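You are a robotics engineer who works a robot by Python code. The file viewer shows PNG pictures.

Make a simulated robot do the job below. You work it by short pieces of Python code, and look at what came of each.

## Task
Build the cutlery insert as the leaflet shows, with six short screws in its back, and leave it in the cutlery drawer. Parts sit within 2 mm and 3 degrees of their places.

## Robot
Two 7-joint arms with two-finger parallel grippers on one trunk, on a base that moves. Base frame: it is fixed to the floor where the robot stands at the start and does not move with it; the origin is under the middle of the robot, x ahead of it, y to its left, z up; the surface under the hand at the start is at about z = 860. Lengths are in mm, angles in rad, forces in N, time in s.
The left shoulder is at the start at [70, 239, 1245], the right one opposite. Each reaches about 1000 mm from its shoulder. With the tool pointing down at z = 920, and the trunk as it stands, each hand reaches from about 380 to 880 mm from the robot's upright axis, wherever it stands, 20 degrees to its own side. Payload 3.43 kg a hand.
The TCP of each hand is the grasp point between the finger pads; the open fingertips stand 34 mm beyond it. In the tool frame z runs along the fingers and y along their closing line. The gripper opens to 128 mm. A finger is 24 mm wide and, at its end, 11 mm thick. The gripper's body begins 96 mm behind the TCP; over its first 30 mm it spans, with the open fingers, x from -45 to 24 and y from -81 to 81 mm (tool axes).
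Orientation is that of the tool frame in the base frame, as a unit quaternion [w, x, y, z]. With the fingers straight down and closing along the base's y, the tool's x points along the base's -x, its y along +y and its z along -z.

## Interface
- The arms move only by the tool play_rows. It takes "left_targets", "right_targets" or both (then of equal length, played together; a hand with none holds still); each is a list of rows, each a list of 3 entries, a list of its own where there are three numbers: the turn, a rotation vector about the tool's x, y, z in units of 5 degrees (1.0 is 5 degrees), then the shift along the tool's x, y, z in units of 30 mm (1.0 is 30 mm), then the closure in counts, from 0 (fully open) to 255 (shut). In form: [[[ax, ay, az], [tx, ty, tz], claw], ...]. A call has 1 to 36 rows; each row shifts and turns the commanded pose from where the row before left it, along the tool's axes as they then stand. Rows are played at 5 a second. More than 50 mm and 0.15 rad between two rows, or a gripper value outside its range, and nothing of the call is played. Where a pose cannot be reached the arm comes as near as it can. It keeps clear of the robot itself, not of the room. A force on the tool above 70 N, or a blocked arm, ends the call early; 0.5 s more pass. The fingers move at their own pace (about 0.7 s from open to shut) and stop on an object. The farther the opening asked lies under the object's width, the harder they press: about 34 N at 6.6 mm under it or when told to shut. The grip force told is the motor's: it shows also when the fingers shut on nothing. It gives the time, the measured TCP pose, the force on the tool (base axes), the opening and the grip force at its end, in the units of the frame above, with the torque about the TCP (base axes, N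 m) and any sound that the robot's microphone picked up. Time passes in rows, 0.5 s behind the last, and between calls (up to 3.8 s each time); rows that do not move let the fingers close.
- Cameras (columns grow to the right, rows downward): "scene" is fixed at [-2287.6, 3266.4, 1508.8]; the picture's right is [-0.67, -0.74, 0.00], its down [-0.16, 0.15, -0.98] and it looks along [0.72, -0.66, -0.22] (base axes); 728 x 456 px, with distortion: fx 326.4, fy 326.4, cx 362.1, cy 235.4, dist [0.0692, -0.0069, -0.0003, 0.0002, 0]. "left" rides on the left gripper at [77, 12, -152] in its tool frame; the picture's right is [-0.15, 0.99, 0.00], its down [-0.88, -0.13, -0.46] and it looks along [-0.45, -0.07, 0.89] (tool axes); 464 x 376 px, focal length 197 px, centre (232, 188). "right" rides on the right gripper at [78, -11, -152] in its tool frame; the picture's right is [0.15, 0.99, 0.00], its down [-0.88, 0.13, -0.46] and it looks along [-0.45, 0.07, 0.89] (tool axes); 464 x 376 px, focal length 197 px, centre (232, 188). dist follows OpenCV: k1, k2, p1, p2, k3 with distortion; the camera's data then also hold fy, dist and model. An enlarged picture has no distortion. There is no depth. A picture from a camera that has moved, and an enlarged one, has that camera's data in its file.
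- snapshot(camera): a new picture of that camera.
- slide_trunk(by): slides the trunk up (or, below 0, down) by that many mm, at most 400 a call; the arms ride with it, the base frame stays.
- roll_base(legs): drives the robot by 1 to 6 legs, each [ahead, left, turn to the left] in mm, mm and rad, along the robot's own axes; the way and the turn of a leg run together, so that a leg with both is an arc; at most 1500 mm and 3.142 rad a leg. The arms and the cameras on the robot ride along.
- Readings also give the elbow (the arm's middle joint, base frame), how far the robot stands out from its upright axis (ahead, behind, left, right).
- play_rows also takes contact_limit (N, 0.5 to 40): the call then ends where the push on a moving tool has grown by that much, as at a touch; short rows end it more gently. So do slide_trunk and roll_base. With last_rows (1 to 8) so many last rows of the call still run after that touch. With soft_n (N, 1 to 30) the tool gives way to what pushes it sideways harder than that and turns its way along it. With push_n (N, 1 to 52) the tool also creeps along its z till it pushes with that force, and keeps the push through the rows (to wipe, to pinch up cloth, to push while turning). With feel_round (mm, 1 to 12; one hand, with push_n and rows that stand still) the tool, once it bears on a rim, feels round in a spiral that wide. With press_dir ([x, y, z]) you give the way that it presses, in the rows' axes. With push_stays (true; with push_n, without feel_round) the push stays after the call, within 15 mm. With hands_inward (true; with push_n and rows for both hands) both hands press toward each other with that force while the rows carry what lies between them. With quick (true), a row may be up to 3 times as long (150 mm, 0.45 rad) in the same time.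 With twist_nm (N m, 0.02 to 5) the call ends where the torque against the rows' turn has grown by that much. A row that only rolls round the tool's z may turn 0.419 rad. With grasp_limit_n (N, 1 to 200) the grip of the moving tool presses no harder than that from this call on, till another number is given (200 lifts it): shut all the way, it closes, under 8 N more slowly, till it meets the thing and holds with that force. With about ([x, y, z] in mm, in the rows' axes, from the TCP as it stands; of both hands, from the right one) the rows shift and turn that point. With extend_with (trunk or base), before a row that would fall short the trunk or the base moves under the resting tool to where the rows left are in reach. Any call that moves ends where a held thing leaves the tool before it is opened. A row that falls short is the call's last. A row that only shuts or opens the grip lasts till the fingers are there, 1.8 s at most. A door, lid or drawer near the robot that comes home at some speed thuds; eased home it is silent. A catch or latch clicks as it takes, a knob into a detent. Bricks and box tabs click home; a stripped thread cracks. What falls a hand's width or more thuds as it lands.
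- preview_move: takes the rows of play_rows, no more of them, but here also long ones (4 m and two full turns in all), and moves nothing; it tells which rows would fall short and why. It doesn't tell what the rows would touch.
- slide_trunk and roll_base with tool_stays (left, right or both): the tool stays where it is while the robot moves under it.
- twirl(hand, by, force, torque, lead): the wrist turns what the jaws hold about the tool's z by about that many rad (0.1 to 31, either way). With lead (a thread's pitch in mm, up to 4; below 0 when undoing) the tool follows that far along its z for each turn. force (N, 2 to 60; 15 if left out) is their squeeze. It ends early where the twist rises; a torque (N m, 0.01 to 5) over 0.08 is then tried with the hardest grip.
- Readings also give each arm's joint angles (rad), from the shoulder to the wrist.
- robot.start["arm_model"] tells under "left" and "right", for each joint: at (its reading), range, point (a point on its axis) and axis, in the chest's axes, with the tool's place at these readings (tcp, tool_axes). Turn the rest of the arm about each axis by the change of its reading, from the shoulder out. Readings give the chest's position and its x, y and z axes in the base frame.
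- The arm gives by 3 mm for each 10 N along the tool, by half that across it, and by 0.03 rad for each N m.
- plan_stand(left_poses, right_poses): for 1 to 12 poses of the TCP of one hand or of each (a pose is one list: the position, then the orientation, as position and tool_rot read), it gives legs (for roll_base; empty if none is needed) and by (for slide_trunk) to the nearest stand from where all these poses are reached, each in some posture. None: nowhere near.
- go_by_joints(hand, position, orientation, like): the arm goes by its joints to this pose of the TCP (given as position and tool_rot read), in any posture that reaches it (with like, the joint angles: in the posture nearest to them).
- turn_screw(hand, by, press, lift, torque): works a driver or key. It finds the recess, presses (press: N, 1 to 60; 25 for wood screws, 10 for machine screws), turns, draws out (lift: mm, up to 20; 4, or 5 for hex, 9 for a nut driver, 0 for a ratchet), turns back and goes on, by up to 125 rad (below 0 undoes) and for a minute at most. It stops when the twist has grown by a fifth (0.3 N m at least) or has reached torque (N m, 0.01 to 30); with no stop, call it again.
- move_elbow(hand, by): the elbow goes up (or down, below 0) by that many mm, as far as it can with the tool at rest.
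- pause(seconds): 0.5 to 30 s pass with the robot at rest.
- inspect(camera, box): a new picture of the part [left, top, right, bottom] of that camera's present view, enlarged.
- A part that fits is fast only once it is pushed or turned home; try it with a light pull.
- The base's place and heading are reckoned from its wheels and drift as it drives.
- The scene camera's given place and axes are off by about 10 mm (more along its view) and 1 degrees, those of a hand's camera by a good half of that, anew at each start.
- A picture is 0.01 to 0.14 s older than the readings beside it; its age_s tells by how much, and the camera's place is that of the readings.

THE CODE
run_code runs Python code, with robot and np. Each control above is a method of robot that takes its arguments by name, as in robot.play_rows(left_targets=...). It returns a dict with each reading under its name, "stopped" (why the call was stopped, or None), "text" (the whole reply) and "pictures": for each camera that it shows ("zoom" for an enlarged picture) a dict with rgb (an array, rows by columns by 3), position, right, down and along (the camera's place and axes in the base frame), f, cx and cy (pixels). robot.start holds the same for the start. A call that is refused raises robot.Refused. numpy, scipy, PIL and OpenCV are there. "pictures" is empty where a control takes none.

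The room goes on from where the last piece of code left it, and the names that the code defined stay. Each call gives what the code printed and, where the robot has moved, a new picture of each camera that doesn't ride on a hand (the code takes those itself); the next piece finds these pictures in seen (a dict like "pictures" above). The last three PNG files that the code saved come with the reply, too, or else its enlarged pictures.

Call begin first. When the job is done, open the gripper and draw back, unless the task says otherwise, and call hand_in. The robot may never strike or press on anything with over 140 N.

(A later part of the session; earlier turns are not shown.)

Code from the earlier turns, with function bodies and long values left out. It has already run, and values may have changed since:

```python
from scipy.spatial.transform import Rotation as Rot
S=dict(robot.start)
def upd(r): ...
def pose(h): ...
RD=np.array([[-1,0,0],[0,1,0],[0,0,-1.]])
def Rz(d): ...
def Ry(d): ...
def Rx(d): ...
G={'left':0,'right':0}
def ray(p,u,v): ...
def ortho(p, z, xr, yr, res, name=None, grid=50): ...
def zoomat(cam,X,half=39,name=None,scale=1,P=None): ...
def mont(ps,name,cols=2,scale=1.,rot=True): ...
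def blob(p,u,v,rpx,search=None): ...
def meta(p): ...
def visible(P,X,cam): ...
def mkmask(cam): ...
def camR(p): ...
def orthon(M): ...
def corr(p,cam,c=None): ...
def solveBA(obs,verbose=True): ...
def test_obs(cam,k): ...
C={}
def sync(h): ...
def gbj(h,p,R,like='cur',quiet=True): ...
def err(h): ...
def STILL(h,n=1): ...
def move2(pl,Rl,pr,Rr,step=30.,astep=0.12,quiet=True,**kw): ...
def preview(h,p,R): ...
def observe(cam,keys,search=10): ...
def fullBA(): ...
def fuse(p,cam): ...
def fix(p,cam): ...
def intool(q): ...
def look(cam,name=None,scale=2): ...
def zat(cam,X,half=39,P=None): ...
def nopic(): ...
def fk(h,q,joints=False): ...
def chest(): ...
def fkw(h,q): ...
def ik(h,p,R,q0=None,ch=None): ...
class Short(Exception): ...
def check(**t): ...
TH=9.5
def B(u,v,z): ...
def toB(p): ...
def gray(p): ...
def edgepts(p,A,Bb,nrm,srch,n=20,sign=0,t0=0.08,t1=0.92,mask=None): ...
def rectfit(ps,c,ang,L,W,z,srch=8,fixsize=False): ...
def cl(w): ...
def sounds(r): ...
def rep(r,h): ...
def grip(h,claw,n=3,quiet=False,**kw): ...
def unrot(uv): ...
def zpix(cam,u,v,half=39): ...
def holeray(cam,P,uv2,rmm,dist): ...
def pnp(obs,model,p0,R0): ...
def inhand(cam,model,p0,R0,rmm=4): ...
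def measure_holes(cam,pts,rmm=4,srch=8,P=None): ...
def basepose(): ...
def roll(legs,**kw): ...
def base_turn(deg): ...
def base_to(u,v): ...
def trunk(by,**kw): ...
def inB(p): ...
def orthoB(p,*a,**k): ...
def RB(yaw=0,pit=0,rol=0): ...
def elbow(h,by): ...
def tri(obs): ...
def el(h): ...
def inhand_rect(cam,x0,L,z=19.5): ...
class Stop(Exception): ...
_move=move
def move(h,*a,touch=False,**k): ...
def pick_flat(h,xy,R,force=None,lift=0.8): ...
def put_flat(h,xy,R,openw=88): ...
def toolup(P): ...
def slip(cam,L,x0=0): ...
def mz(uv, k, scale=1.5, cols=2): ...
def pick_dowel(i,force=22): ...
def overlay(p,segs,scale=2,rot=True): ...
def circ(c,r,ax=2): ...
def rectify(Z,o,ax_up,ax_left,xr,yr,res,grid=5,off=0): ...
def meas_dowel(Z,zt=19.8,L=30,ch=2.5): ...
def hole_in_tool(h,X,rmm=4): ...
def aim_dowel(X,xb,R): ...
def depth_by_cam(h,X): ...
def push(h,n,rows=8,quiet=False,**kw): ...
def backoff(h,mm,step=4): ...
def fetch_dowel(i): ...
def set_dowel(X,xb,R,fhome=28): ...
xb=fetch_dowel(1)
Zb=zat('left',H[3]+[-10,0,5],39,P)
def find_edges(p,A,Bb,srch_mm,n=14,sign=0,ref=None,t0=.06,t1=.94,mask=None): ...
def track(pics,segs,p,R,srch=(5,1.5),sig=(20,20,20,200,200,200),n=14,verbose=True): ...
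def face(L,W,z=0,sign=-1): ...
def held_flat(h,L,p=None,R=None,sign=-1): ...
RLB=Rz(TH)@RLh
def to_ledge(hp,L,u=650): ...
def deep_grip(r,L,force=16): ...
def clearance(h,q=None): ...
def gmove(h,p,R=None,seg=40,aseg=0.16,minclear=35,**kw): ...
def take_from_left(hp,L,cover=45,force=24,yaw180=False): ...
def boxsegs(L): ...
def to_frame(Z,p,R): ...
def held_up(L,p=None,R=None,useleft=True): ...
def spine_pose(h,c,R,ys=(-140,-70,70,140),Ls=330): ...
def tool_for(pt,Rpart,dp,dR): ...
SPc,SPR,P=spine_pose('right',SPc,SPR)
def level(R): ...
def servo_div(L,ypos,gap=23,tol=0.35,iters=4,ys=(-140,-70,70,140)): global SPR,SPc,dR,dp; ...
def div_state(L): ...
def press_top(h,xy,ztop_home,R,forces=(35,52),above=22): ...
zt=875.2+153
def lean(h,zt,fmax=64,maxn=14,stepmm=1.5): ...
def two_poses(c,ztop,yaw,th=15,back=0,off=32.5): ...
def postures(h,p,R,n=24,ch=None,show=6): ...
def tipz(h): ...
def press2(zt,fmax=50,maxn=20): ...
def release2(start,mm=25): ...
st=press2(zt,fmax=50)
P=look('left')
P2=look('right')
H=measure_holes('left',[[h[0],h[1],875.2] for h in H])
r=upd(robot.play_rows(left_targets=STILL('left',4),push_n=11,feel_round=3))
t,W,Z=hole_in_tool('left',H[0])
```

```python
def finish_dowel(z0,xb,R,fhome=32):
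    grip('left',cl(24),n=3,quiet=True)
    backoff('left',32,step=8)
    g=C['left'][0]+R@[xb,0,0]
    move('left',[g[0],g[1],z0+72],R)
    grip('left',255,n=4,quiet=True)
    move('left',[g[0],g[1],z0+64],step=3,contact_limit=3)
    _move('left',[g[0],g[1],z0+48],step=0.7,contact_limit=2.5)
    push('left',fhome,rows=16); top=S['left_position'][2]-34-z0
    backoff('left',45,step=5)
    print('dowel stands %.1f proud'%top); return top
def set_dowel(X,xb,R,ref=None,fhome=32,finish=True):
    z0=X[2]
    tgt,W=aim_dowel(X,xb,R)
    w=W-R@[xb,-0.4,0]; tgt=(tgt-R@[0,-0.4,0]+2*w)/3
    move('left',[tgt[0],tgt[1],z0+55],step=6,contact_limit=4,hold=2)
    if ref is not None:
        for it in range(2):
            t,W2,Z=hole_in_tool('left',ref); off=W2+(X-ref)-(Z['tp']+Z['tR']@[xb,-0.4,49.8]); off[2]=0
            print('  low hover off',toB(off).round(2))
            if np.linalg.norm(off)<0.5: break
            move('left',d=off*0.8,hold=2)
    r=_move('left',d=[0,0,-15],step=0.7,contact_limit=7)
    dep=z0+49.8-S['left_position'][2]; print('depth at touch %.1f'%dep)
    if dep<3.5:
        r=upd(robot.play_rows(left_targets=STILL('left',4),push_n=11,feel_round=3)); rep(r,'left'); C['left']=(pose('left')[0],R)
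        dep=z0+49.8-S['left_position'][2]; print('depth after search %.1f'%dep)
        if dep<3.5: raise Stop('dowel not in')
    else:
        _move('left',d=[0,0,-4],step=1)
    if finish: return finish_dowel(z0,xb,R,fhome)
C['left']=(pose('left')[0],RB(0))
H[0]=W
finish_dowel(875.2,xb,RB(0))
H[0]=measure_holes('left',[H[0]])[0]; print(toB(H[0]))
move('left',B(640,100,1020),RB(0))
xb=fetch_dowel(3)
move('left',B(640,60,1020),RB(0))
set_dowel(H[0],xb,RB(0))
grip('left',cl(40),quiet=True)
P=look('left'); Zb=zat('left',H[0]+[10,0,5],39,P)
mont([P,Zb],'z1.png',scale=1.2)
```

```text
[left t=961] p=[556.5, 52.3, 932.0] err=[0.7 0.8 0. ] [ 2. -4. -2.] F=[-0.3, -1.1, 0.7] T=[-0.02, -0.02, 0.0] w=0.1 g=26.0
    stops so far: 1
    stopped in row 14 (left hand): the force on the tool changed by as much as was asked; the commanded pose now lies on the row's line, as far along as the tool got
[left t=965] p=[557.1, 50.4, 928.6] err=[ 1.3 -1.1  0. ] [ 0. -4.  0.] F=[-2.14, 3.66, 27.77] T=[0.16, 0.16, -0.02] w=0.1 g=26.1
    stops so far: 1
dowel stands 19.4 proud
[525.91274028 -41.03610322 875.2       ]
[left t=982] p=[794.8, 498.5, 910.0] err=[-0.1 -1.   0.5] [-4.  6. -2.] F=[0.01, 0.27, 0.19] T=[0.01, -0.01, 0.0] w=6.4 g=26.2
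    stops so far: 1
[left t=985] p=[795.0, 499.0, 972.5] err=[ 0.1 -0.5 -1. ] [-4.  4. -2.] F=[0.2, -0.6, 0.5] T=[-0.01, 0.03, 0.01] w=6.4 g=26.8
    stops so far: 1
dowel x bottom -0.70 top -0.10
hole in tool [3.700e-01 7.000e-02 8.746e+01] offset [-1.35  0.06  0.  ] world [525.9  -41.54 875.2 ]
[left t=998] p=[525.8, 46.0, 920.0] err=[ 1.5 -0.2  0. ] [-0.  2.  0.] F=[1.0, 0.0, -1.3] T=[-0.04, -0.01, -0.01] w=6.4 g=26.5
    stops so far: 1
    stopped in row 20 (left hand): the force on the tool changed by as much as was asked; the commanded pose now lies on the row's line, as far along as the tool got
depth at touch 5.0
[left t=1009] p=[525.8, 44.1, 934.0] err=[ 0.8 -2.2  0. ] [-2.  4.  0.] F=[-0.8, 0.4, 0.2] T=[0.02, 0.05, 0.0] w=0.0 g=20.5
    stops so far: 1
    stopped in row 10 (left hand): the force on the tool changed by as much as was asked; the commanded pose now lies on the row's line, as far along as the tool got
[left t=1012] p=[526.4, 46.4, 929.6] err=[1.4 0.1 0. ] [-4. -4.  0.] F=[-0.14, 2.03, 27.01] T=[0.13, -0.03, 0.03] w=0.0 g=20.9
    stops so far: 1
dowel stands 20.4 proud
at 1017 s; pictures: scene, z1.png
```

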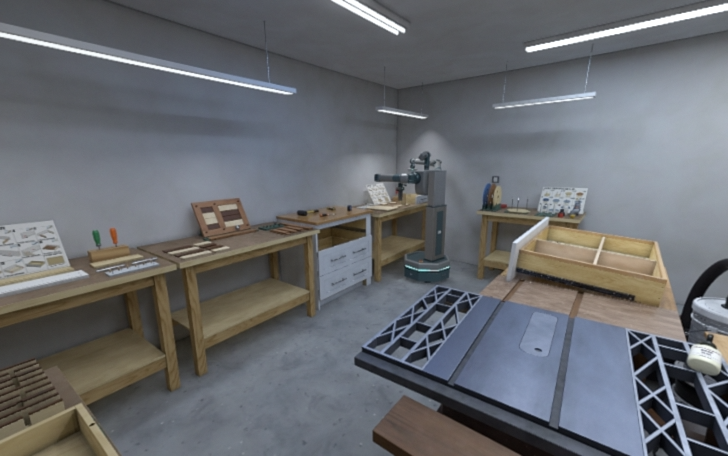

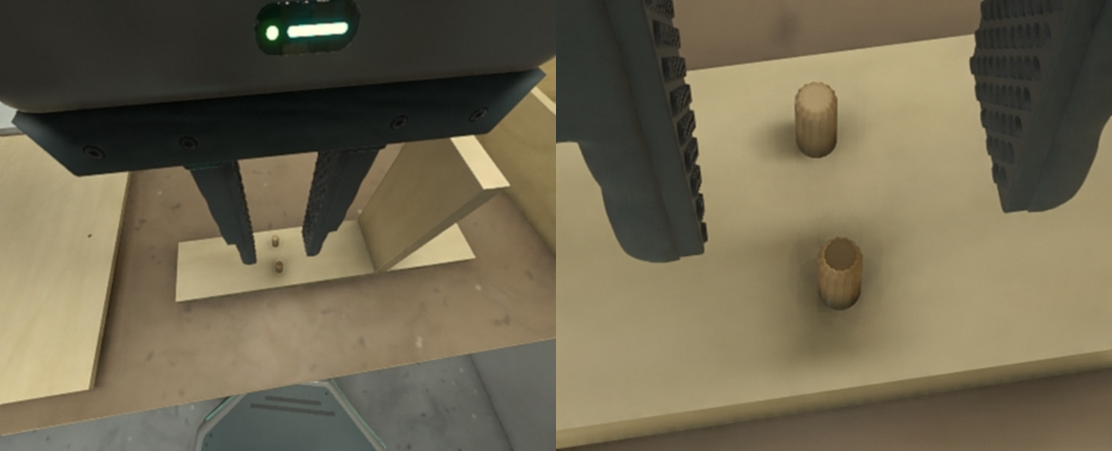

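```python
def repress(X,R=None):
    R=RB(0) if R is None else R
    move('left',[X[0],X[1],X[2]+66],R,claw=255,step=10)
    _move('left',[X[0],X[1],X[2]+48],step=0.8,contact_limit=2.5)
    out=[]
    for f in(12,45): push('left',f,rows=14,quiet=True); out.append(round(S['left_position'][2]-34-X[2],1))
    print('proud at 12 N, 45 N',out); backoff('left',16,step=5)
grip('left',255,quiet=True)
repress(H[0]); repress(H[0]+B(30,0,0))
move('left',d=[0,0,70])
move('left',B(640,200,1040),RB(0),claw=0)
move('left',B(740,470,1000),RB(0),hold=2); el('left')
P=look('left','l.png')
L1=rectfit(P,B(825,497,0)[:2],TH+5,153,66,875.2,srch=12,fixsize=True); print(toB([*L1[:2],0]))
a=np.array([np.cos(np.radians(L1[2])),np.sin(np.radians(L1[2])),0]);c=np.array([L1[0],L1[1],868])
z1=zat('left',c-a*65,45,P)
move('left',B(800,400,1000),RB(60,-15),hold=2)
P=look('left')
mont([z1,zat('left',c,70,P)],'z1.png',scale=1.4)
```

```text
[left t=1025] p=[526.0, 46.3, 929.1] err=[ 0.5 -0.   0. ] [-0.  4.  0.] F=[-0.7, -0.3, -0.4] T=[-0.01, 0.0, -0.01] w=0.0 g=7.1
    stops so far: 1
    stopped in row 20 (left hand): the force on the tool changed by as much as was asked; the commanded pose now lies on the row's line, as far along as the tool got
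proud at 12 N, 45 N [np.float64(20.0), np.float64(19.8)]
[left t=1039] p=[555.6, 49.9, 928.1] err=[ 0.5 -1.4  0. ] [4. 4. 0.] F=[0.1, -0.6, -0.5] T=[-0.02, -0.01, 0.01] w=0.0 g=7.2
    stops so far: 1
    stopped in row 18 (left hand): the force on the tool changed by as much as was asked; the commanded pose now lies on the row's line, as far along as the tool got
proud at 12 N, 45 N [np.float64(19.8), np.float64(19.6)]
left elbow [ 423.  591. 1244.] [1.497, 1.396, -1.511, 1.634, -1.583, 1.559, -2.681]
rect [732.68 623.75  14.87 153.01  66.02] n [6, 20, 20, 20] mad 0.09
[825.57589906 494.27094771   0.        ]
at 1058 s; pictures: scene, l.png, z1.png
```

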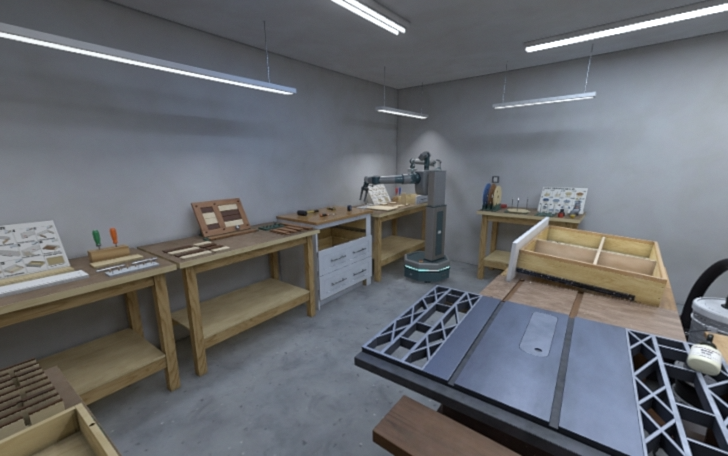

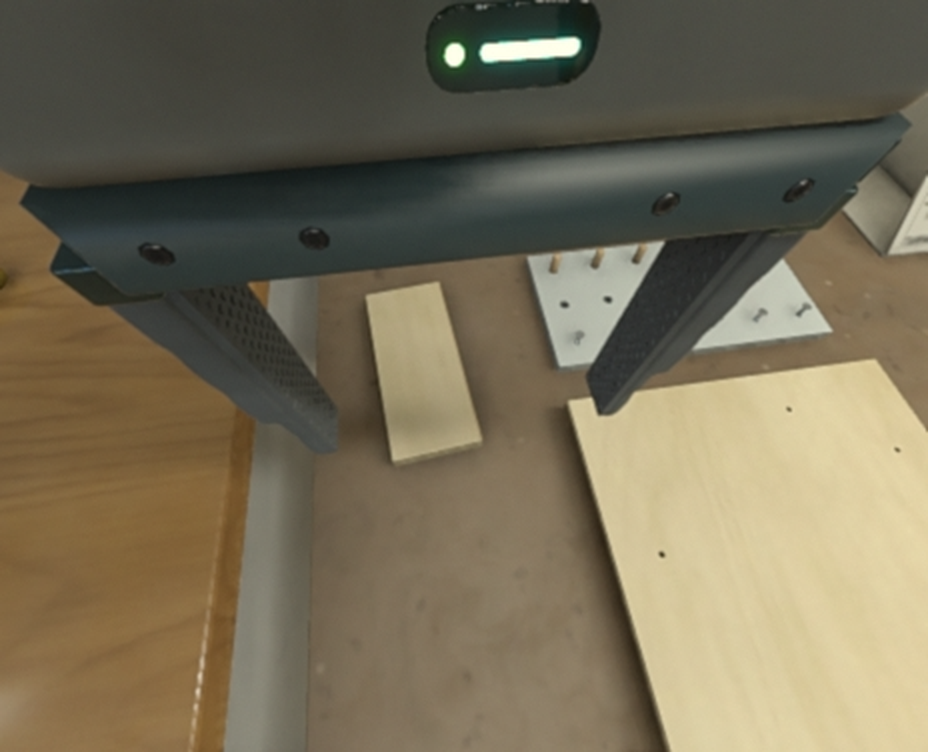

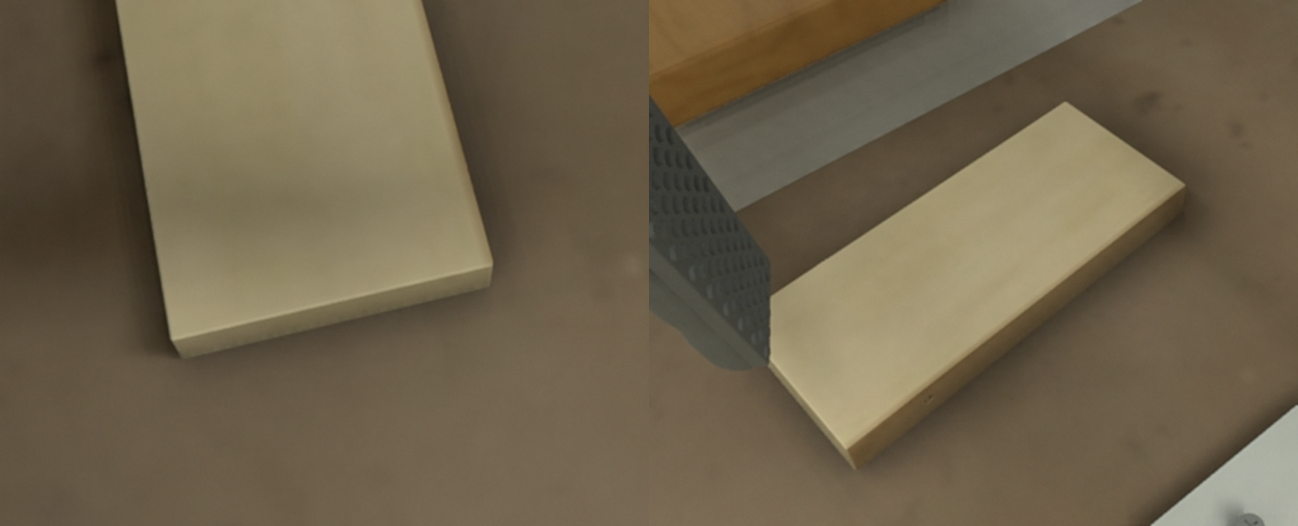

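```python
Rg=Rz(L1[2])@RD
move('left',[L1[0],L1[1],960],Rg,claw=cl(88),hold=2)
P=look('left'); L1=rectfit(P,L1[:2],L1[2],153,66,875.2,fixsize=True); Rg=Rz(L1[2])@RD
pick_flat('left',L1[:2],Rg,force=14,lift=0.3)
move('left',d=[0,0,8],step=3)
move('left',B(680,494,903),step=8)
hp=held_flat('left',153)
move('left',B(680,494,928),step=4)
move('left',B(660,300,928),RB(45),step=8,astep=0.04)
hp=held_flat('left',153,*hp,sign=0)
r_,P=to_ledge(hp,153)
hp=deep_grip(r_,153)
P2=look('left'); mont([P,P2],'z1.png',scale=1.2)
```

```text
rect [734.76 623.76  14.95 153.02  66.01] n [20, 20, 20, 20] mad 0.07
[left t=1066] p=[735.7, 624.0, 893.0] err=[0.9 0.2 0. ] [-2.  2.  2.] F=[-0.6, -0.7, 2.3] T=[0.05, 0.06, 0.01] w=87.7 g=0.1
    stops so far: 1
    stopped in row 8 (left hand): the force on the tool changed by as much as was asked; the commanded pose now lies on the row's line, as far along as the tool got
[left t=1069] p=[734.9, 622.0, 894.2] err=[ 0.1 -1.8  0.9] [2. 2. 2.] F=[-0.2, -0.14, 1.09] T=[-0.04, 0.09, -0.05] w=65.7 g=12.8
    stops so far: 1
 track shift [ 1.54 -0.36  0.39] turn deg [ 0.1  -0.03  0.03] inl [9, 14, 16, 13] of 54 mad 0.02
  held at [ 1.54 -0.36 19.89] [ 0.1  -0.03  0.03]
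 track shift [-0.01  0.    7.26] turn deg [-0.54 -1.7   0.08] inl [11, 14, 15, 11] of 55 mad 0.06
  held at [ 1.52 -0.37 27.15] [-0.44 -1.74  0.11]
[left t=1089] p=[618.0, 248.6, 923.5] err=[ 0.9 -1.8  0. ] [-2.  1. -4.] F=[1.1, -0.2, -0.8] T=[0.0, -0.04, -0.01] w=65.7 g=13.2
    stops so far: 1
    stopped in row 9 (left hand): the force on the tool changed by as much as was asked; the commanded pose now lies on the row's line, as far along as the tool got
rect [618.21 248.82  99.26 153.    64.49] n [0, 20, 20, 20] mad 0.18
on ledge [650.8 143.4   0. ] 89.75640067604333
[left t=1098] p=[621.8, 224.7, 897.7] err=[-0.1 -1.1 -0.3] [ 3.  0. -1.] F=[0.01, 0.11, -0.13] T=[-0.03, -0.02, 0.0] w=65.6 g=13.4
    stops so far: 1
 track shift [-1.18 -0.42  0.08] turn deg [0.82 0.42 0.14] inl [14, 0, 9, 11] of 40 mad 0.02
  held at [-24.46  -0.42   1.08] [0.82 0.42 0.14]
at 1099 s; pictures: scene, z1.png
```

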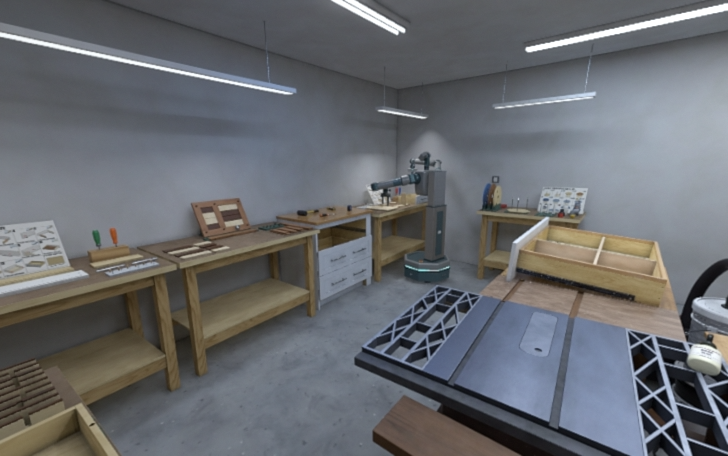

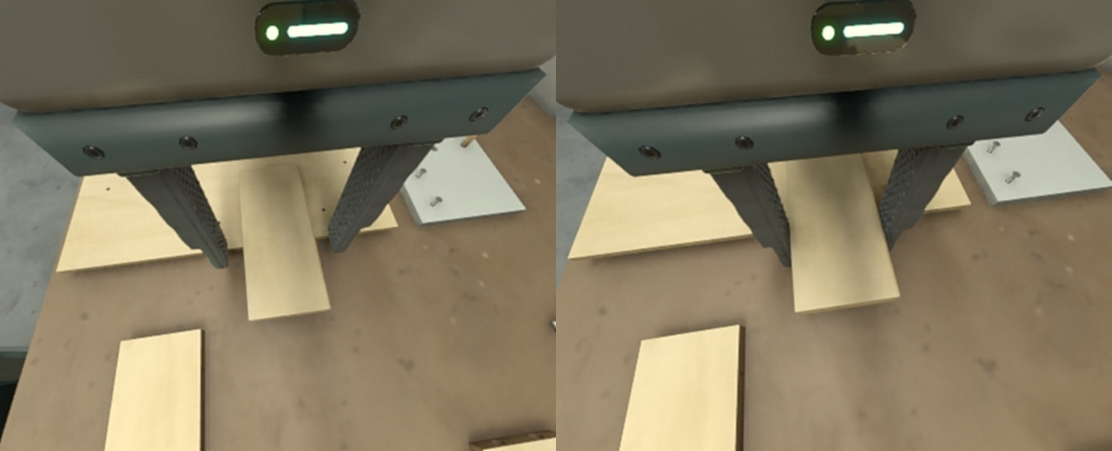

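```python
def upright_and_hand(hp,L,zh=1090,u=620,v=20):
    move('left',B(650,120,960),RB(90),step=10)
    gmove('left',B(650,v+40,990),Rz(TH)@Rx(-30)@Rz(90)@RD,astep=0.05,step=10)
    hp=held_flat('left',L,*hp,sign=0)
    gmove('left',B((650+u)/2,v+20,(990+zh)/2+10),Rz(TH)@Rx(-60)@Rz(90)@RD,astep=0.05,step=10)
    hp=held_flat('left',L,*hp,sign=0)
    gmove('left',B(u,v,zh),RLB,astep=0.05,step=10)
    grip('right',cl(50),quiet=True)
    move('right',B(u-20,v-220,zh+150),RB(0))
    move('right',B(u,v-11,zh+140),RB(0),hold=2); el('right')
    hp=held_flat('left',L,*hp,sign=0); hp=held_flat('left',L,*hp,sign=0)
    return hp
hp=upright_and_hand(hp,153)
take_from_left(hp,153)
dp,dR,Zr,ov=held_up(153)
mont([look('right'),ov.resize((464,376))],'z1.png',scale=1.3)
```

```text
left clear (233, 'bench') elbow [ 535.  493. 1164.]
 track shift [ 2.04 -0.04 -0.46] turn deg [-1.37 -0.45 -0.11] inl [11, 6, 12, 14] of 45 mad 0.04
  held at [-22.42  -0.45   0.61] [-0.54 -0.03  0.03]
left clear (201, 'cabinet') elbow [ 474.  544. 1152.]
 track shift [-0.23  0.01 -0.96] turn deg [ 0.73 -2.85  0.21] inl [13, 5, 12, 6] of 53 mad 0.10
  held at [-22.65  -0.45  -0.36] [ 0.19 -2.87  0.26]
left clear (129, 'cabinet') elbow [ 431.  538. 1065.]
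right elbow [ 496. -313. 1444.] [2.051, 0.0, -1.564, 1.518, -1.096, 1.595, -1.836]
 track shift [-2.12  0.11  1.08] turn deg [ 0.72  3.32 -0.18] inl [14, 14, 11, 10] of 54 mad 0.05
  held at [-24.82  -0.35   0.61] [0.9  0.45 0.1 ]
 track shift [0.2  0.11 0.26] turn deg [0.84 1.06 0.19] inl [13, 14, 8, 10] of 54 mad 0.05
  held at [-24.62  -0.25   0.88] [1.74 1.51 0.3 ]
receiver [ 620.2   11.9 1129.6] [ 1.42 -0.34 -1.71]
[right t=1128] p=[609.9, 114.0, 1130.6] err=[ 0.2 -0.1  1. ] [ 6.  1. -7.] F=[-0.94, 2.01, -0.11] T=[0.12, 0.04, -0.28] w=14.5 g=20.1
    stops so far: 1
[left t=1128] p=[610.1, 120.4, 1088.3] err=[ 1.9 -1.7 -1.7] [-4. -2.  8.] F=[0.95, -2.01, -0.68] T=[0.09, -0.01, 0.33] w=65.6 g=17.3
    stops so far: 1
 track shift [-0.17  0.   -1.19] turn deg [-0.01  0.27  0.05] inl [10, 11, 14] of 48 mad 0.08
  by left [ -0.17   0.   140.81] [-0.01  0.27  0.05]
 track shift [ 0.71 -0.53  0.05] turn deg [-0.09 -0.2   0.07] inl [14, 14, 14, 14, 10, 12] of 78 mad 0.09
  by right [  0.54  -0.53 140.85] [-0.1   0.06  0.12]
at 1132 s; pictures: scene, z1.png
```

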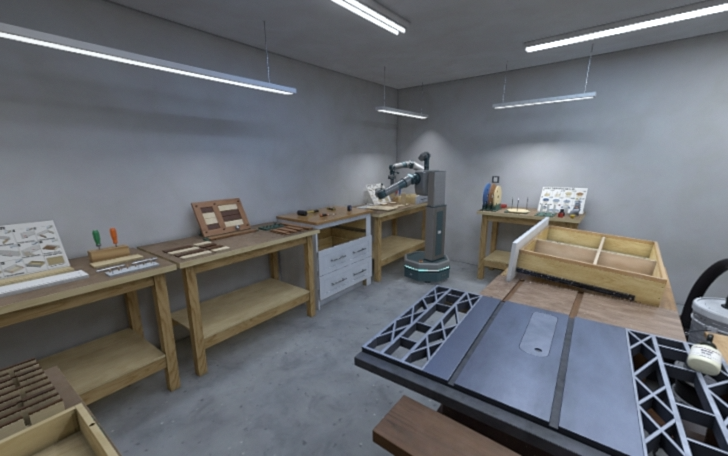

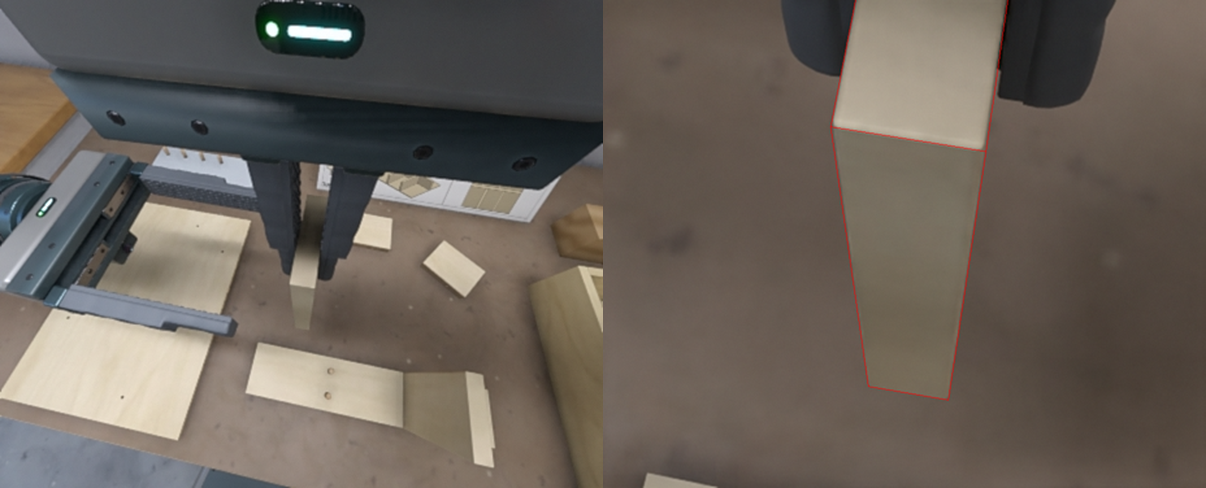

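```python
SEGS=[([33,-45,0],[33,165,0],-1,[1,0,0]),([-33,-45,0],[-33,165,0],-1,[-1,0,0]),([-33,165,0],[33,165,0],-1,[0,1,0]),([-33,-47.5,0],[33,-47.5,0],-1,[0,-1,0])]
def spine_pose(h,c,R,ys=(-140,-70,70,140)):
    P=look(h); ps=[zat(h,c+R@[0,y,0],45,P) for y in ys]
    c2,R2=track(ps,SEGS,np.array([c[0],c[1],ZS]),R,srch=(4,1.2),sig=(20,20,1.0,1,1,100),n=40)
    return c2,R2,P
ZS=875.2
gmove('left',B(600,250,1120),Rz(TH)@Rx(-45)@Rz(90)@RD)
move('left',B(560,300,1150),RB(45)); el('left')
SPc=B(541,-96.3,875.2); SPR=level(SPR)
pt,Rt=tool_for(SPc+SPR@[0,55,-60],SPR,dp,dR)
move('right',pt+[0,0,40],Rt,step=15,astep=0.05)
move('right',pt,Rt,step=10,hold=3); el('right')
ok=servo_div(153,55,iters=6,ys=(-20,140))
r=move('right',d=[0,0,-22],step=0.7,contact_limit=7,touch=True,quiet=False)
print('gap now',S['right_position'][2]-dp[2]-875.2)
P=look('right'); mont([P,zat('right',SPc+SPR@[10,55,-20],39,P)],'z1.png',scale=1.2)
```

```text
left clear (321, 'cabinet') elbow [ 327.  620. 1290.]
left elbow [ 443.  574. 1233.] [1.241, 1.314, -0.702, 2.337, -1.232, 2.016, -1.065]
right elbow [ 511. -373. 1383.] [1.892, 0.127, -1.731, 1.997, -1.321, 1.335, -1.555]
 track shift [ 0.78  5.07 -2.66] turn deg [ 6.29 -4.51  1.44] inl [14, 33, 40, 17] of 155 mad 0.08
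  servo: off [  2.46   5.66 -39.65] deg [-0.02 -0.37 -1.82] in hand [  0.54  -0.86 140.85]
 track shift [-1.66 -1.45 -0.38] turn deg [-0.01  0.   -2.  ] inl [36, 34, 0, 38] of 112 mad 0.02
  servo: off [-1.22 -2.58  2.98] deg [-0.2   0.14  1.95] in hand [  0.56  -0.7  140.86]
 track shift [ 0.88 -0.14  0.36] turn deg [-0.    0.01  0.02] inl [36, 34, 0, 39] of 113 mad 0.03
  servo: off [-0.55 -0.19  1.12] deg [-0.15  0.04  0.47] in hand [  0.57  -0.7  140.86]
 track shift [ 0.58 -0.45 -0.73] turn deg [-0.    0.   -0.03] inl [37, 36, 0, 40] of 113 mad 0.02
  servo: off [-0.98 -0.23  0.08] deg [-0.13 -0.07 -0.02] in hand [  0.57  -0.7  140.86]
 track shift [-1.37 -0.9   5.61] turn deg [ 0.   -4.93  0.01] inl [35, 31, 17, 21] of 151 mad 0.08
  servo: off [ 1.74 -1.98 -6.57] deg [-0.1   0.03 -0.02] in hand [  0.56  -0.73 140.86]
[right t=1149] p=[539.8, 51.2, 1037.7] err=[-0.5 -0.8  0. ] [11.  6. -3.] F=[0.3, 0.1, 0.8] T=[0.07, -0.02, 0.01] w=14.5 g=20.4
    stops so far: 1
    stopped in row 3 (right hand): the force on the tool changed by as much as was asked; the commanded pose now lies on the row's line, as far along as the tool got
Traceback (most recent call last):
  File "code81", line 14, in <module>
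    ok=servo_div(153,55,iters=6,ys=(-20,140))
  File "code65", line 16, in servo_div
    move('right',p0+R0@dp+e-Rn@dp,Rn,step=6,hold=3,contact_limit=3)
    ~~~~^^^^^^^^^^^^^^^^^^^^^^^^^^^^^^^^^^^^^^^^^^^^^^^^^^^^^^^^^^^
  File "code40", line 6, in move
    if r['stopped'] and not(touch and 'as much as was asked' in r['stopped']) and not k.get('push_n'): raise Stop(r['stopped'])
                                                                                                       ^^^^^^^^^^^^^^^^^^^^^^^^
Stop: stopped in row 3 (right hand): the force on the tool changed by as much as was asked; the commanded pose now lies on the row's line, as far along as the tool got
at 1149 s; pictures: scene, 1562_zoom.png, 1563_zoom.png, 1564_zoom.png
```

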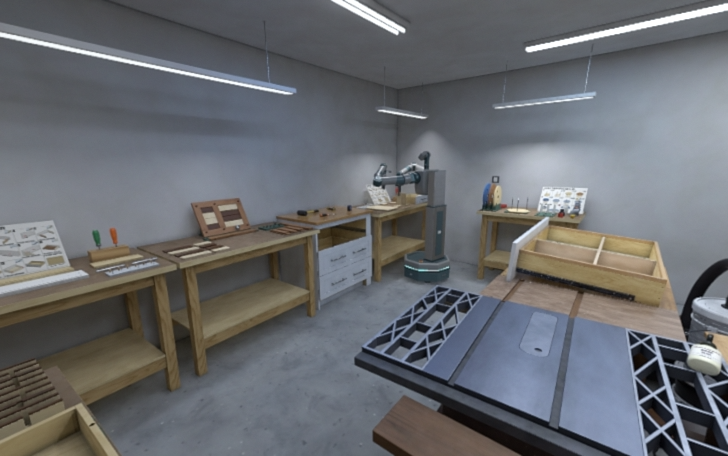

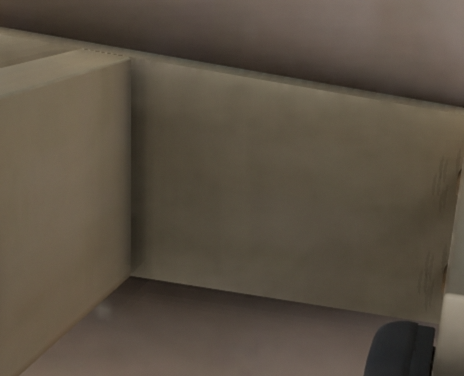

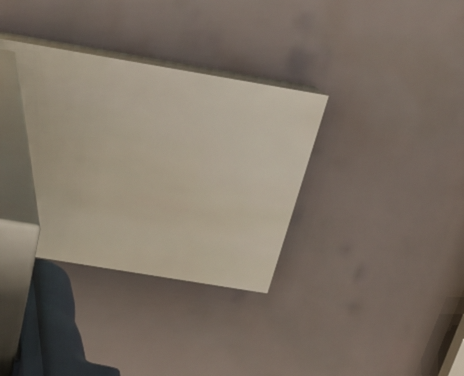

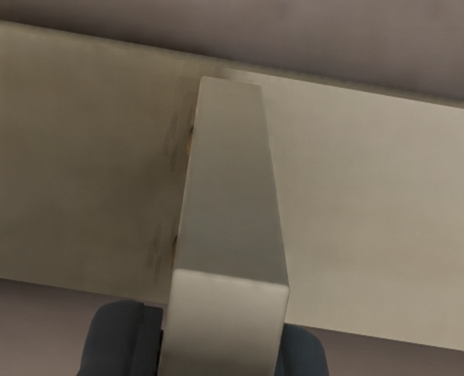

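```python
def track(pics,segs,p,R,srch=(5,1.5),sig=(20,20,20,200,200,200),n=14,verbose=True):
    p0=np.array(p,float);R0=R.copy();x=np.zeros(6);sig=np.array(sig,float)
    def cur(x): return p0+R0@x[:3],R0@Rot.from_rotvec(x[3:]/1000).as_matrix()
    for s in srch:
        pc,Rc=cur(x);E=[]
        for P_ in pics:
            for j,sg in enumerate(segs):
                A,Bb=np.array(sg[0],float),np.array(sg[1],float)
                sign=sg[2] if len(sg)>2 else 0; ref=Rc@np.array(sg[3],float) if len(sg)>3 else None
                pts=find_edges(P_,pc+Rc@A,pc+Rc@Bb,s,n,sign,ref)
                if pts: E.append((P_,A,Bb,np.array([ray(P_,*q) for q in pts]),j))
        def res(x):
            pc,Rc=cur(x);out=[]
            for P_,A,Bb,rs,j in E:
                a=pc+Rc@A-P_['position'];d=Rc@(Bb-A); cr=np.cross(rs,d); out.append((cr@a)/np.linalg.norm(cr,axis=1))
            return np.concatenate(out)
        cnts=np.concatenate([[len(e[3])]*len(e[3]) for e in E])
        for it,fs in enumerate(np.geomspace(s,max(s/10,0.15),12)):
            r=res(x); J=np.stack([(res(x+np.eye(6)[k]*0.01)-r)/0.01 for k in range(6)],1)
            w=1/(1+(r/fs)**2)/np.maximum(cnts,6)/0.12**2     # each edge counts as one measure of about 0.12 mm
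            x=x-np.linalg.solve(J.T@(J*w[:,None])+np.diag(1/sig**2),J.T@(w*r)+x/sig**2)
    r=res(x)
    if verbose:
        cnt=[0]*len(segs);i=0
        for e in E: cnt[e[4]]+=int((np.abs(r[i:i+len(e[3])])<0.35).sum()); i+=len(e[3])
        print(' track shift',x[:3].round(2),'turn deg',np.degrees(x[3:]/1000).round(2),'inl',cnt,'of',len(r),'mad %.2f'%np.median(np.abs(r)))
    return cur(x)
def spine_pose(h,c,R,ys=(-140,-70,70,140)):
    P=look(h); ps=[zat(h,c+R@[0,y,0],45,P) for y in ys]
    c2,R2=track(ps,SEGS,np.array([c[0],c[1],ZS]),R,srch=(5,1.2),sig=(20,20,0.5,1.5,1.5,100),n=40)
    return c2,R2,P
SEGS=SEGS[:3]
move('right',d=[0,0,7],step=3)
SPc=B(541,-96.3,875.2); SPR=RB(-0.3)
pt,Rt=tool_for(SPc+SPR@[0,55,-26],SPR,dp,dR); gbj('right',pt,Rt)
ok=servo_div(153,55,iters=5,ys=(-10,130)); print(ok,toB(SPc))
P=look('right'); Z=zat('right',SPc+SPR@[10,55,-20],39,P)
mont([overlay(zat('right',SPc+SPR@[0,130,0],45,P),[[SPc+SPR@np.array(s[0],float),SPc+SPR@np.array(s[1],float)] for s in SEGS]).resize((464,376)),Z],'z1.png',scale=1.4)
```

```text
track shift [-0.61 -1.49 -0.08] turn deg [-0.   -0.   -0.44] inl [40, 35, 40] of 117 mad 0.02
  servo: off [ 0.15 -1.51 -2.6 ] deg [-0.08  0.    0.49] in hand [  0.55  -0.83 140.87]
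 track shift [ 0.37  0.55 -0.37] turn deg [-0.01 -0.02  0.01] inl [39, 34, 40] of 117 mad 0.05
  servo: off [-0.02 -0.01 -0.94] deg [ 0.05 -0.09 -0.01] in hand [  0.56  -0.84 140.87]
True [541.2275197  -97.23876501 875.56756008]
at 1152 s; pictures: scene, z1.png
```

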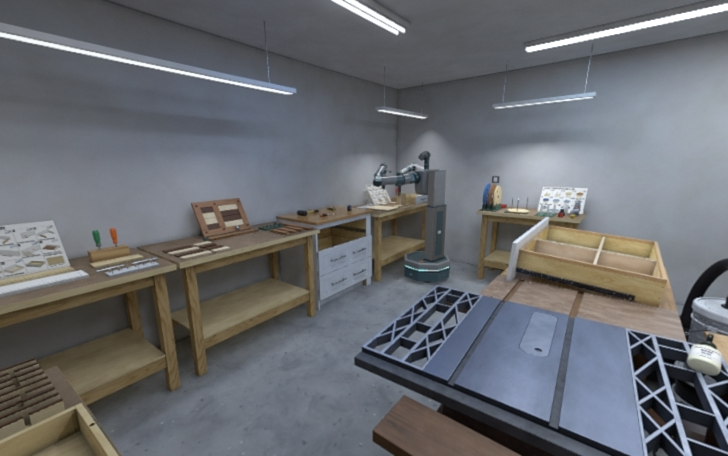

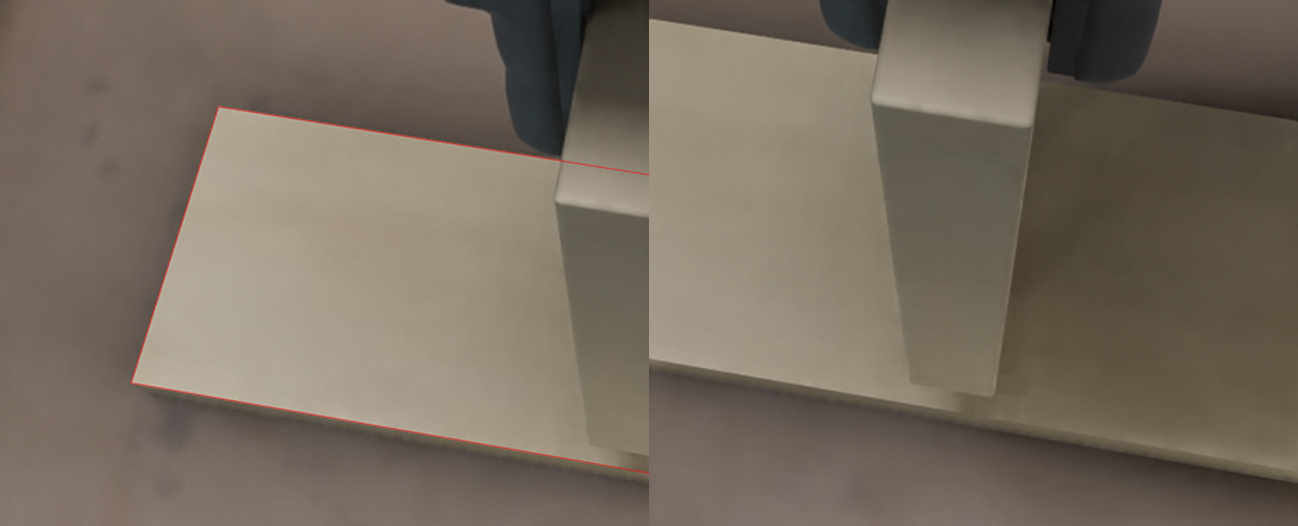

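```python
r=move('right',d=[0,0,-22],step=0.7,contact_limit=7,touch=True,quiet=False)
print('gap now',S['right_position'][2]-dp[2]-875.2)
push('right',16,rows=10); g=S['right_position'][2]-dp[2]-875.2; print('gap',g)
if g<16.3:
    push('right',24,rows=10,grasp_limit_n=200); print('gap',S['right_position'][2]-dp[2]-875.2)
P=look('right'); mont([P,zat('right',SPc+SPR@[10,55,-20],39,P)],'z1.png',scale=1.2)
```

```text
[right t=1156] p=[541.7, 47.7, 1032.8] err=[ 0.5 -0.5  0. ] [ 2.  2. -3.] F=[-1.2, 0.3, 0.3] T=[0.01, -0.01, -0.02] w=14.5 g=19.9
    stops so far: 1
    stopped in row 16 (right hand): the force on the tool changed by as much as was asked; the commanded pose now lies on the row's line, as far along as the tool got
gap now 16.731853620989114
[right t=1158] p=[541.0, 47.4, 1030.9] err=[-0.2 -0.8  0. ] [ 2. -4. -1.] F=[-0.38, -0.64, 13.95] T=[-0.04, -0.02, -0.05] w=14.5 g=20.4
    stops so far: 1
gap 14.83185362098925
[right t=1160] p=[539.4, 48.6, 1029.7] err=[-1.8  0.4 -0. ] [ 0. -4. -1.] F=[-0.53, -1.8, 22.36] T=[-0.15, 0.09, -0.05] w=14.4 g=34.5
    stops so far: 1
gap 13.631853620989205
at 1160 s; pictures: scene, z1.png
```

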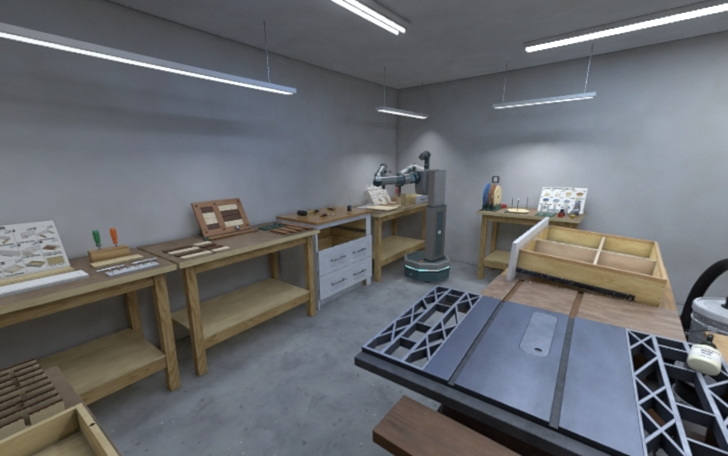

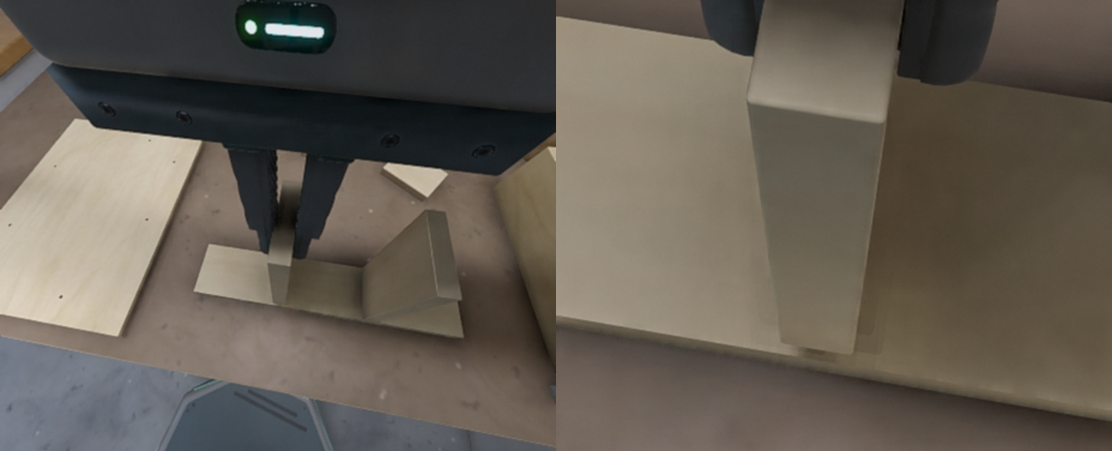

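```python
grip('right',cl(40),n=3,quiet=True)
backoff('right',75,step=10)
c=SPc+SPR@[0,55,0]; zt=875.2+153
press_top('right',c,zt,level(SPR),forces=(50,),above=24)
gap=S['right_position'][2]-34-zt
backoff('right',45)
def two_hand_press(c,zt,gap,yaw,fmax=50):
    pl,Rl,pr,Rr=two_poses(c,zt+gap,yaw,back=30)
    z=max(pr[2]+50,1150)
    move('right',[c[0],c[1],z]); move('right',[pr[0],pr[1],z],Rz(yaw-90)@RD); move('right',[pr[0],pr[1],z],Rz(yaw-178)@RD)
    gmove('right',pr+[0,0,30],Rr); move('right',pr,Rr,step=8,hold=2,contact_limit=5); el('right')
    grip('left',255,quiet=True,grasp_limit_n=25)
    gmove('left',np.r_[(c+B(20,200,0))[:2],z],RB(0)); el('left')
    gmove('left',pl+B(0,60,30),Rl); move('left',pl,Rl,step=8,hold=2,contact_limit=5); el('left')
    st=press2(zt,fmax)
    return st
st=two_hand_press(c,zt,gap-1,np.degrees(np.arctan2(SPR[1,1],SPR[0,1]))-90)
P=look('left');P2=look('right')
mont([zat('left',SPc+SPR@[33,55,-5],25,P),zat('right',SPc+SPR@[-33,55,-5],25,P2)],'z1.png',scale=1.2)
release2(st)
```

```text
[right t=1172] p=[541.2, 48.1, 1075.7] err=[0.5 0.5 0. ] [-4.  2.  6.] F=[0.3, 0.5, 0.4] T=[0.01, -0.03, -0.01] w=0.0 g=14.1
    stops so far: 1
    stopped in row 18 (right hand): the force on the tool changed by as much as was asked; the commanded pose now lies on the row's line, as far along as the tool got
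gap at touch 13.5
[right t=1175] p=[541.4, 48.8, 1068.0] err=[0.7 1.2 0. ] [-2. -4.  2.] F=[0.0, -3.14, 39.96] T=[-0.11, 0.11, 0.0] w=0.0 g=13.5
    stops so far: 1
gap 5.8
right clear (324, 'leaflet') elbow [ 484. -315. 1468.]
right elbow [ 495. -317. 1454.] [2.089, 0.003, -2.042, 1.63, -0.775, 1.255, 1.056]
left clear (351, 'bench') elbow [ 555.  480. 1298.]
left elbow [ 555.  480. 1298.] [1.709, 0.984, -1.264, 2.356, -1.215, 1.813, -1.484]
Traceback (most recent call last):
  File "code84", line 18, in <module>
    st=two_hand_press(c,zt,gap-1,np.degrees(np.arctan2(SPR[1,1],SPR[0,1]))-90)
  File "code84", line 15, in two_hand_press
    gmove('left',pl+B(0,60,30),Rl); move('left',pl,Rl,step=8,hold=2,contact_limit=5); el('left')
    ~~~~~^^^^^^^^^^^^^^^^^^^^^^^^^
  File "code61", line 18, in gmove
    check(**{h+'_targets':pr})
    ~~~~~^^^^^^^^^^^^^^^^^^^^^
  File "code17", line 31, in check
    if 'every row is in reach' not in r['text']: raise Short(r['text'])
                                                 ^^^^^^^^^^^^^^^^^^^^^^
Short: left hand would fall short: row 5, 6 (row 5: joint 4 at its end (1 is at the shoulder); short by 19.0 mm and 0.035 rad; the last pose is in reach with the trunk moved by -50.0 mm; with extend_with the robot looks for a place from which the rows are in reach)
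at 1202 s; pictures: scene
```

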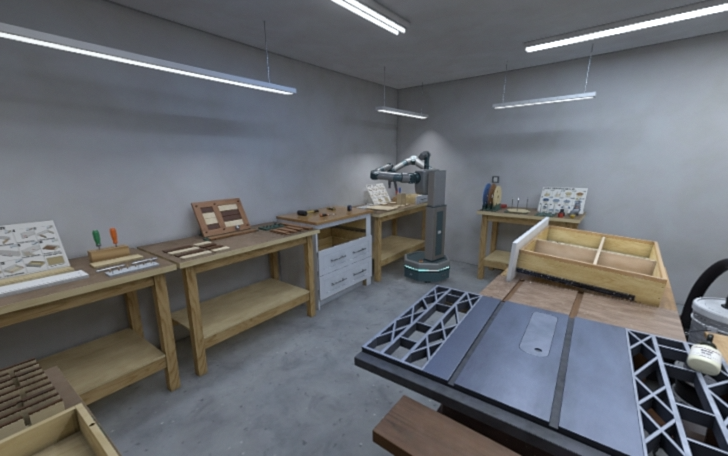

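```python
def two_poses(c,ztop,yaw,th=15,back=0,off=32.5,swap=False):
    Rn=Rz(yaw)@Ry(-th)@RD; Rf=Rz(yaw-180)@Ry(-th)@RD; e=Rz(yaw)@np.array([1.,0,0])
    cn=np.array([c[0],c[1],ztop])-e*off; cf=np.array([c[0],c[1],ztop])+e*off
    n=(cn-Rn[:,2]*(34+back),Rn); f=(cf-Rf[:,2]*(34+back),Rf)
    return f+n if swap else n+f
yawS=np.degrees(np.arctan2(SPR[1,1],SPR[0,1]))-90
pl,Rl,pr,Rr=two_poses(c,zt+gap-1,yawS,back=30,swap=True)
move('right',B(570,-120,1160),RB(-170)); move('right',B(540,-140,1160),RB(-85)); move('right',B(520,-130,1160),RB(0))
move('left',B(620,170,1160),RB(90)); move('left',B(620,150,1160),RB(175)); el('left')
gmove('left',pl+B(0,60,40),Rl); move('left',pl,Rl,step=8,hold=2,contact_limit=5); el('left')
gmove('right',pr+B(0,-50,40),Rr); move('right',pr,Rr,step=8,hold=2,contact_limit=5); el('right')
st=press2(zt,50)
P=look('left');P2=look('right')
mont([zat('left',SPc+SPR@[-33,55,-5],25,P),zat('right',SPc+SPR@[33,55,-5],25,P2)],'z1.png',scale=1.2)
release2(st)
```

```text
left elbow [ 552.  477. 1341.] [1.922, 0.963, -1.541, 2.166, -1.227, 1.719, 1.372]
left clear (327, 'leaflet') elbow [ 619.  351. 1341.]
left elbow [ 639.  300. 1324.] [1.773, 0.504, -1.613, 1.925, -1.129, 1.545, 1.639]
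right clear (319, 'drawer') elbow [ 474. -420. 1414.]
right elbow [ 507. -363. 1398.] [1.932, 0.106, -1.623, 2.288, -1.555, 1.424, -1.182]
[left t=1235] p=[584.8, 53.5, 1066.7] err=[ 3.  -1.1 -0.7] [ 0. -0.  2.] F=[0.6, -0.1, 0.4] T=[0.0, -0.01, 0.05] w=0.0 g=26.6
    stops so far: 1
    stopped in row 11 (left hand): the force on the tool changed by as much as was asked; the commanded pose now lies on the row's line, as far along as the tool got
[right t=1239] p=[500.8, 42.7, 1067.5] err=[1.2 2.  0.4] [2. 0. 2.] F=[-0.6, 0.2, -0.2] T=[-0.01, 0.02, -0.02] w=0.0 g=13.4
    stops so far: 1
    stopped in row 11 (right hand): the force on the tool changed by as much as was asked; the commanded pose now lies on the row's line, as far along as the tool got
  L [3. 0. 9.] R [-2.  0. 10.] sum 19 gap 5.7 6.4 
  L [ 5.  4. 17.] R [-3. -3. 18.] sum 35 gap 6.0 6.3 
  L [ 8.  3. 26.] R [-5. -2. 25.] sum 50 gap 5.9 6.1 
  L [ 9.  5. 29.] R [-6. -4. 29.] sum 57 gap 4.8 5.6 
  L [11.  3. 31.] R [-8. -2. 36.] sum 67 gap 3.0 2.4 
  L [14.  2. 34.] R [-10.  -1.  39.] sum 73 gap 2.0 1.2 
  L [17.  1. 40.] R [-12.   0.  39.] sum 79 gap 0.4 0.1 
  L [19.  3. 45.] R [-16.  -3.  46.] sum 91 gap -0.8 -0.3 
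  L [21.  6. 49.] R [-15.  -4.  46.] sum 95 gap -0.8 -0.3 
  L [21.  5. 48.] R [-17.  -3.  51.] sum 98 gap -0.8 -0.3
at 1252 s; pictures: scene, z1.png
```

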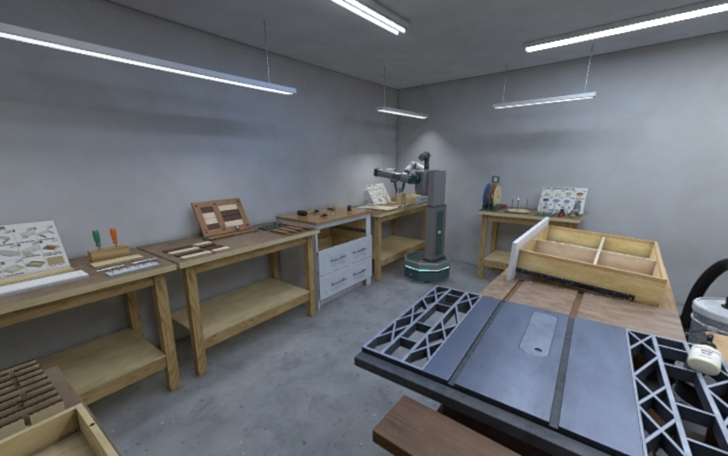

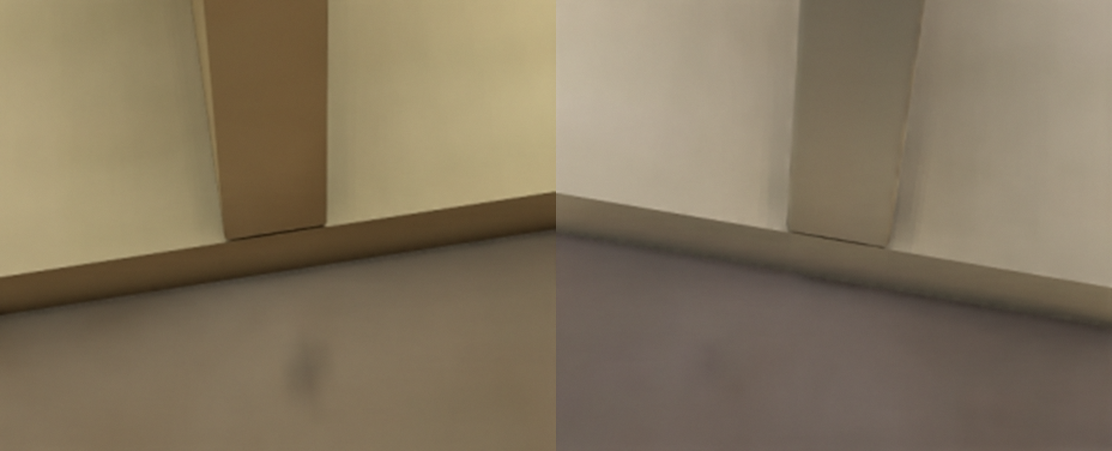

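```python
move('right',d=[0,0,50]); move('left',d=[0,0,50])
move('right',B(540,-250,1180),RB(0)); move('right',B(560,-400,1200),RB(-30))
move('left',B(620,170,1170),RB(170)); move('left',B(620,200,1170),RB(85)); move('left',B(620,200,1170),RB(0)); el('left'); el('right')
for h in('left','right'):
  for v in(-152,-42):
    R0=RB(0,45); p0=B(541,v,908)-R0[:,2]*12
    R1=RB(0,-45); p1=B(660,v,893)-R1[:,2]*12
    print(h,v,'start'); postures(h,p0,R0,n=8,show=1); print('   end'); postures(h,p1,R1,n=8,show=1)
```

```text
left elbow [ 525.  508. 1305.] [1.792, 1.068, -1.339, 2.161, -1.239, 1.862, -1.763]
right elbow [ 312. -624. 1364.] [1.988, 0.885, -1.588, 1.92, -1.218, 1.758, -1.775]
left -152 start
0.58 [ 1.48  0.18 -1.89  1.4  -0.81  1.41 -1.89] [ 649.  159. 1198.] (176, 'drawer')
   end
0.4 [ 1.6   0.03 -2.12  1.99 -2.38  1.61 -0.76] [ 639.   96. 1239.] (163, 'bench')
left -42 start
0.62 [ 1.52  0.43 -1.94  1.64 -0.85  1.38 -1.93] [ 649.  263. 1213.] (178, 'bench')
   end
0.28 [ 1.56  0.29 -2.15  2.24 -2.54  1.68 -0.77] [ 654.  207. 1223.] (163, 'bench')
right -152 start
0.35 [ 1.51  0.18 -1.94  1.4  -0.92  1.66 -2.23] [ 522. -399. 1208.] (131, 'drawer')
   end
0.23 [ 1.73  0.17 -2.34  2.17  0.44 -1.25  2.24] [ 519. -404. 1291.] (149, 'drawer')
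right -42 start
0.36 [ 1.48 -0.04 -1.9   1.27 -0.88  1.64 -2.15] [ 541. -309. 1195.] (150, 'drawer')
   end
0.31 [ 1.67 -0.05 -2.21  2.04 -2.55  1.35 -0.91] [ 543. -308. 1269.] (163, 'bench')
at 1268 s; pictures: scene
```

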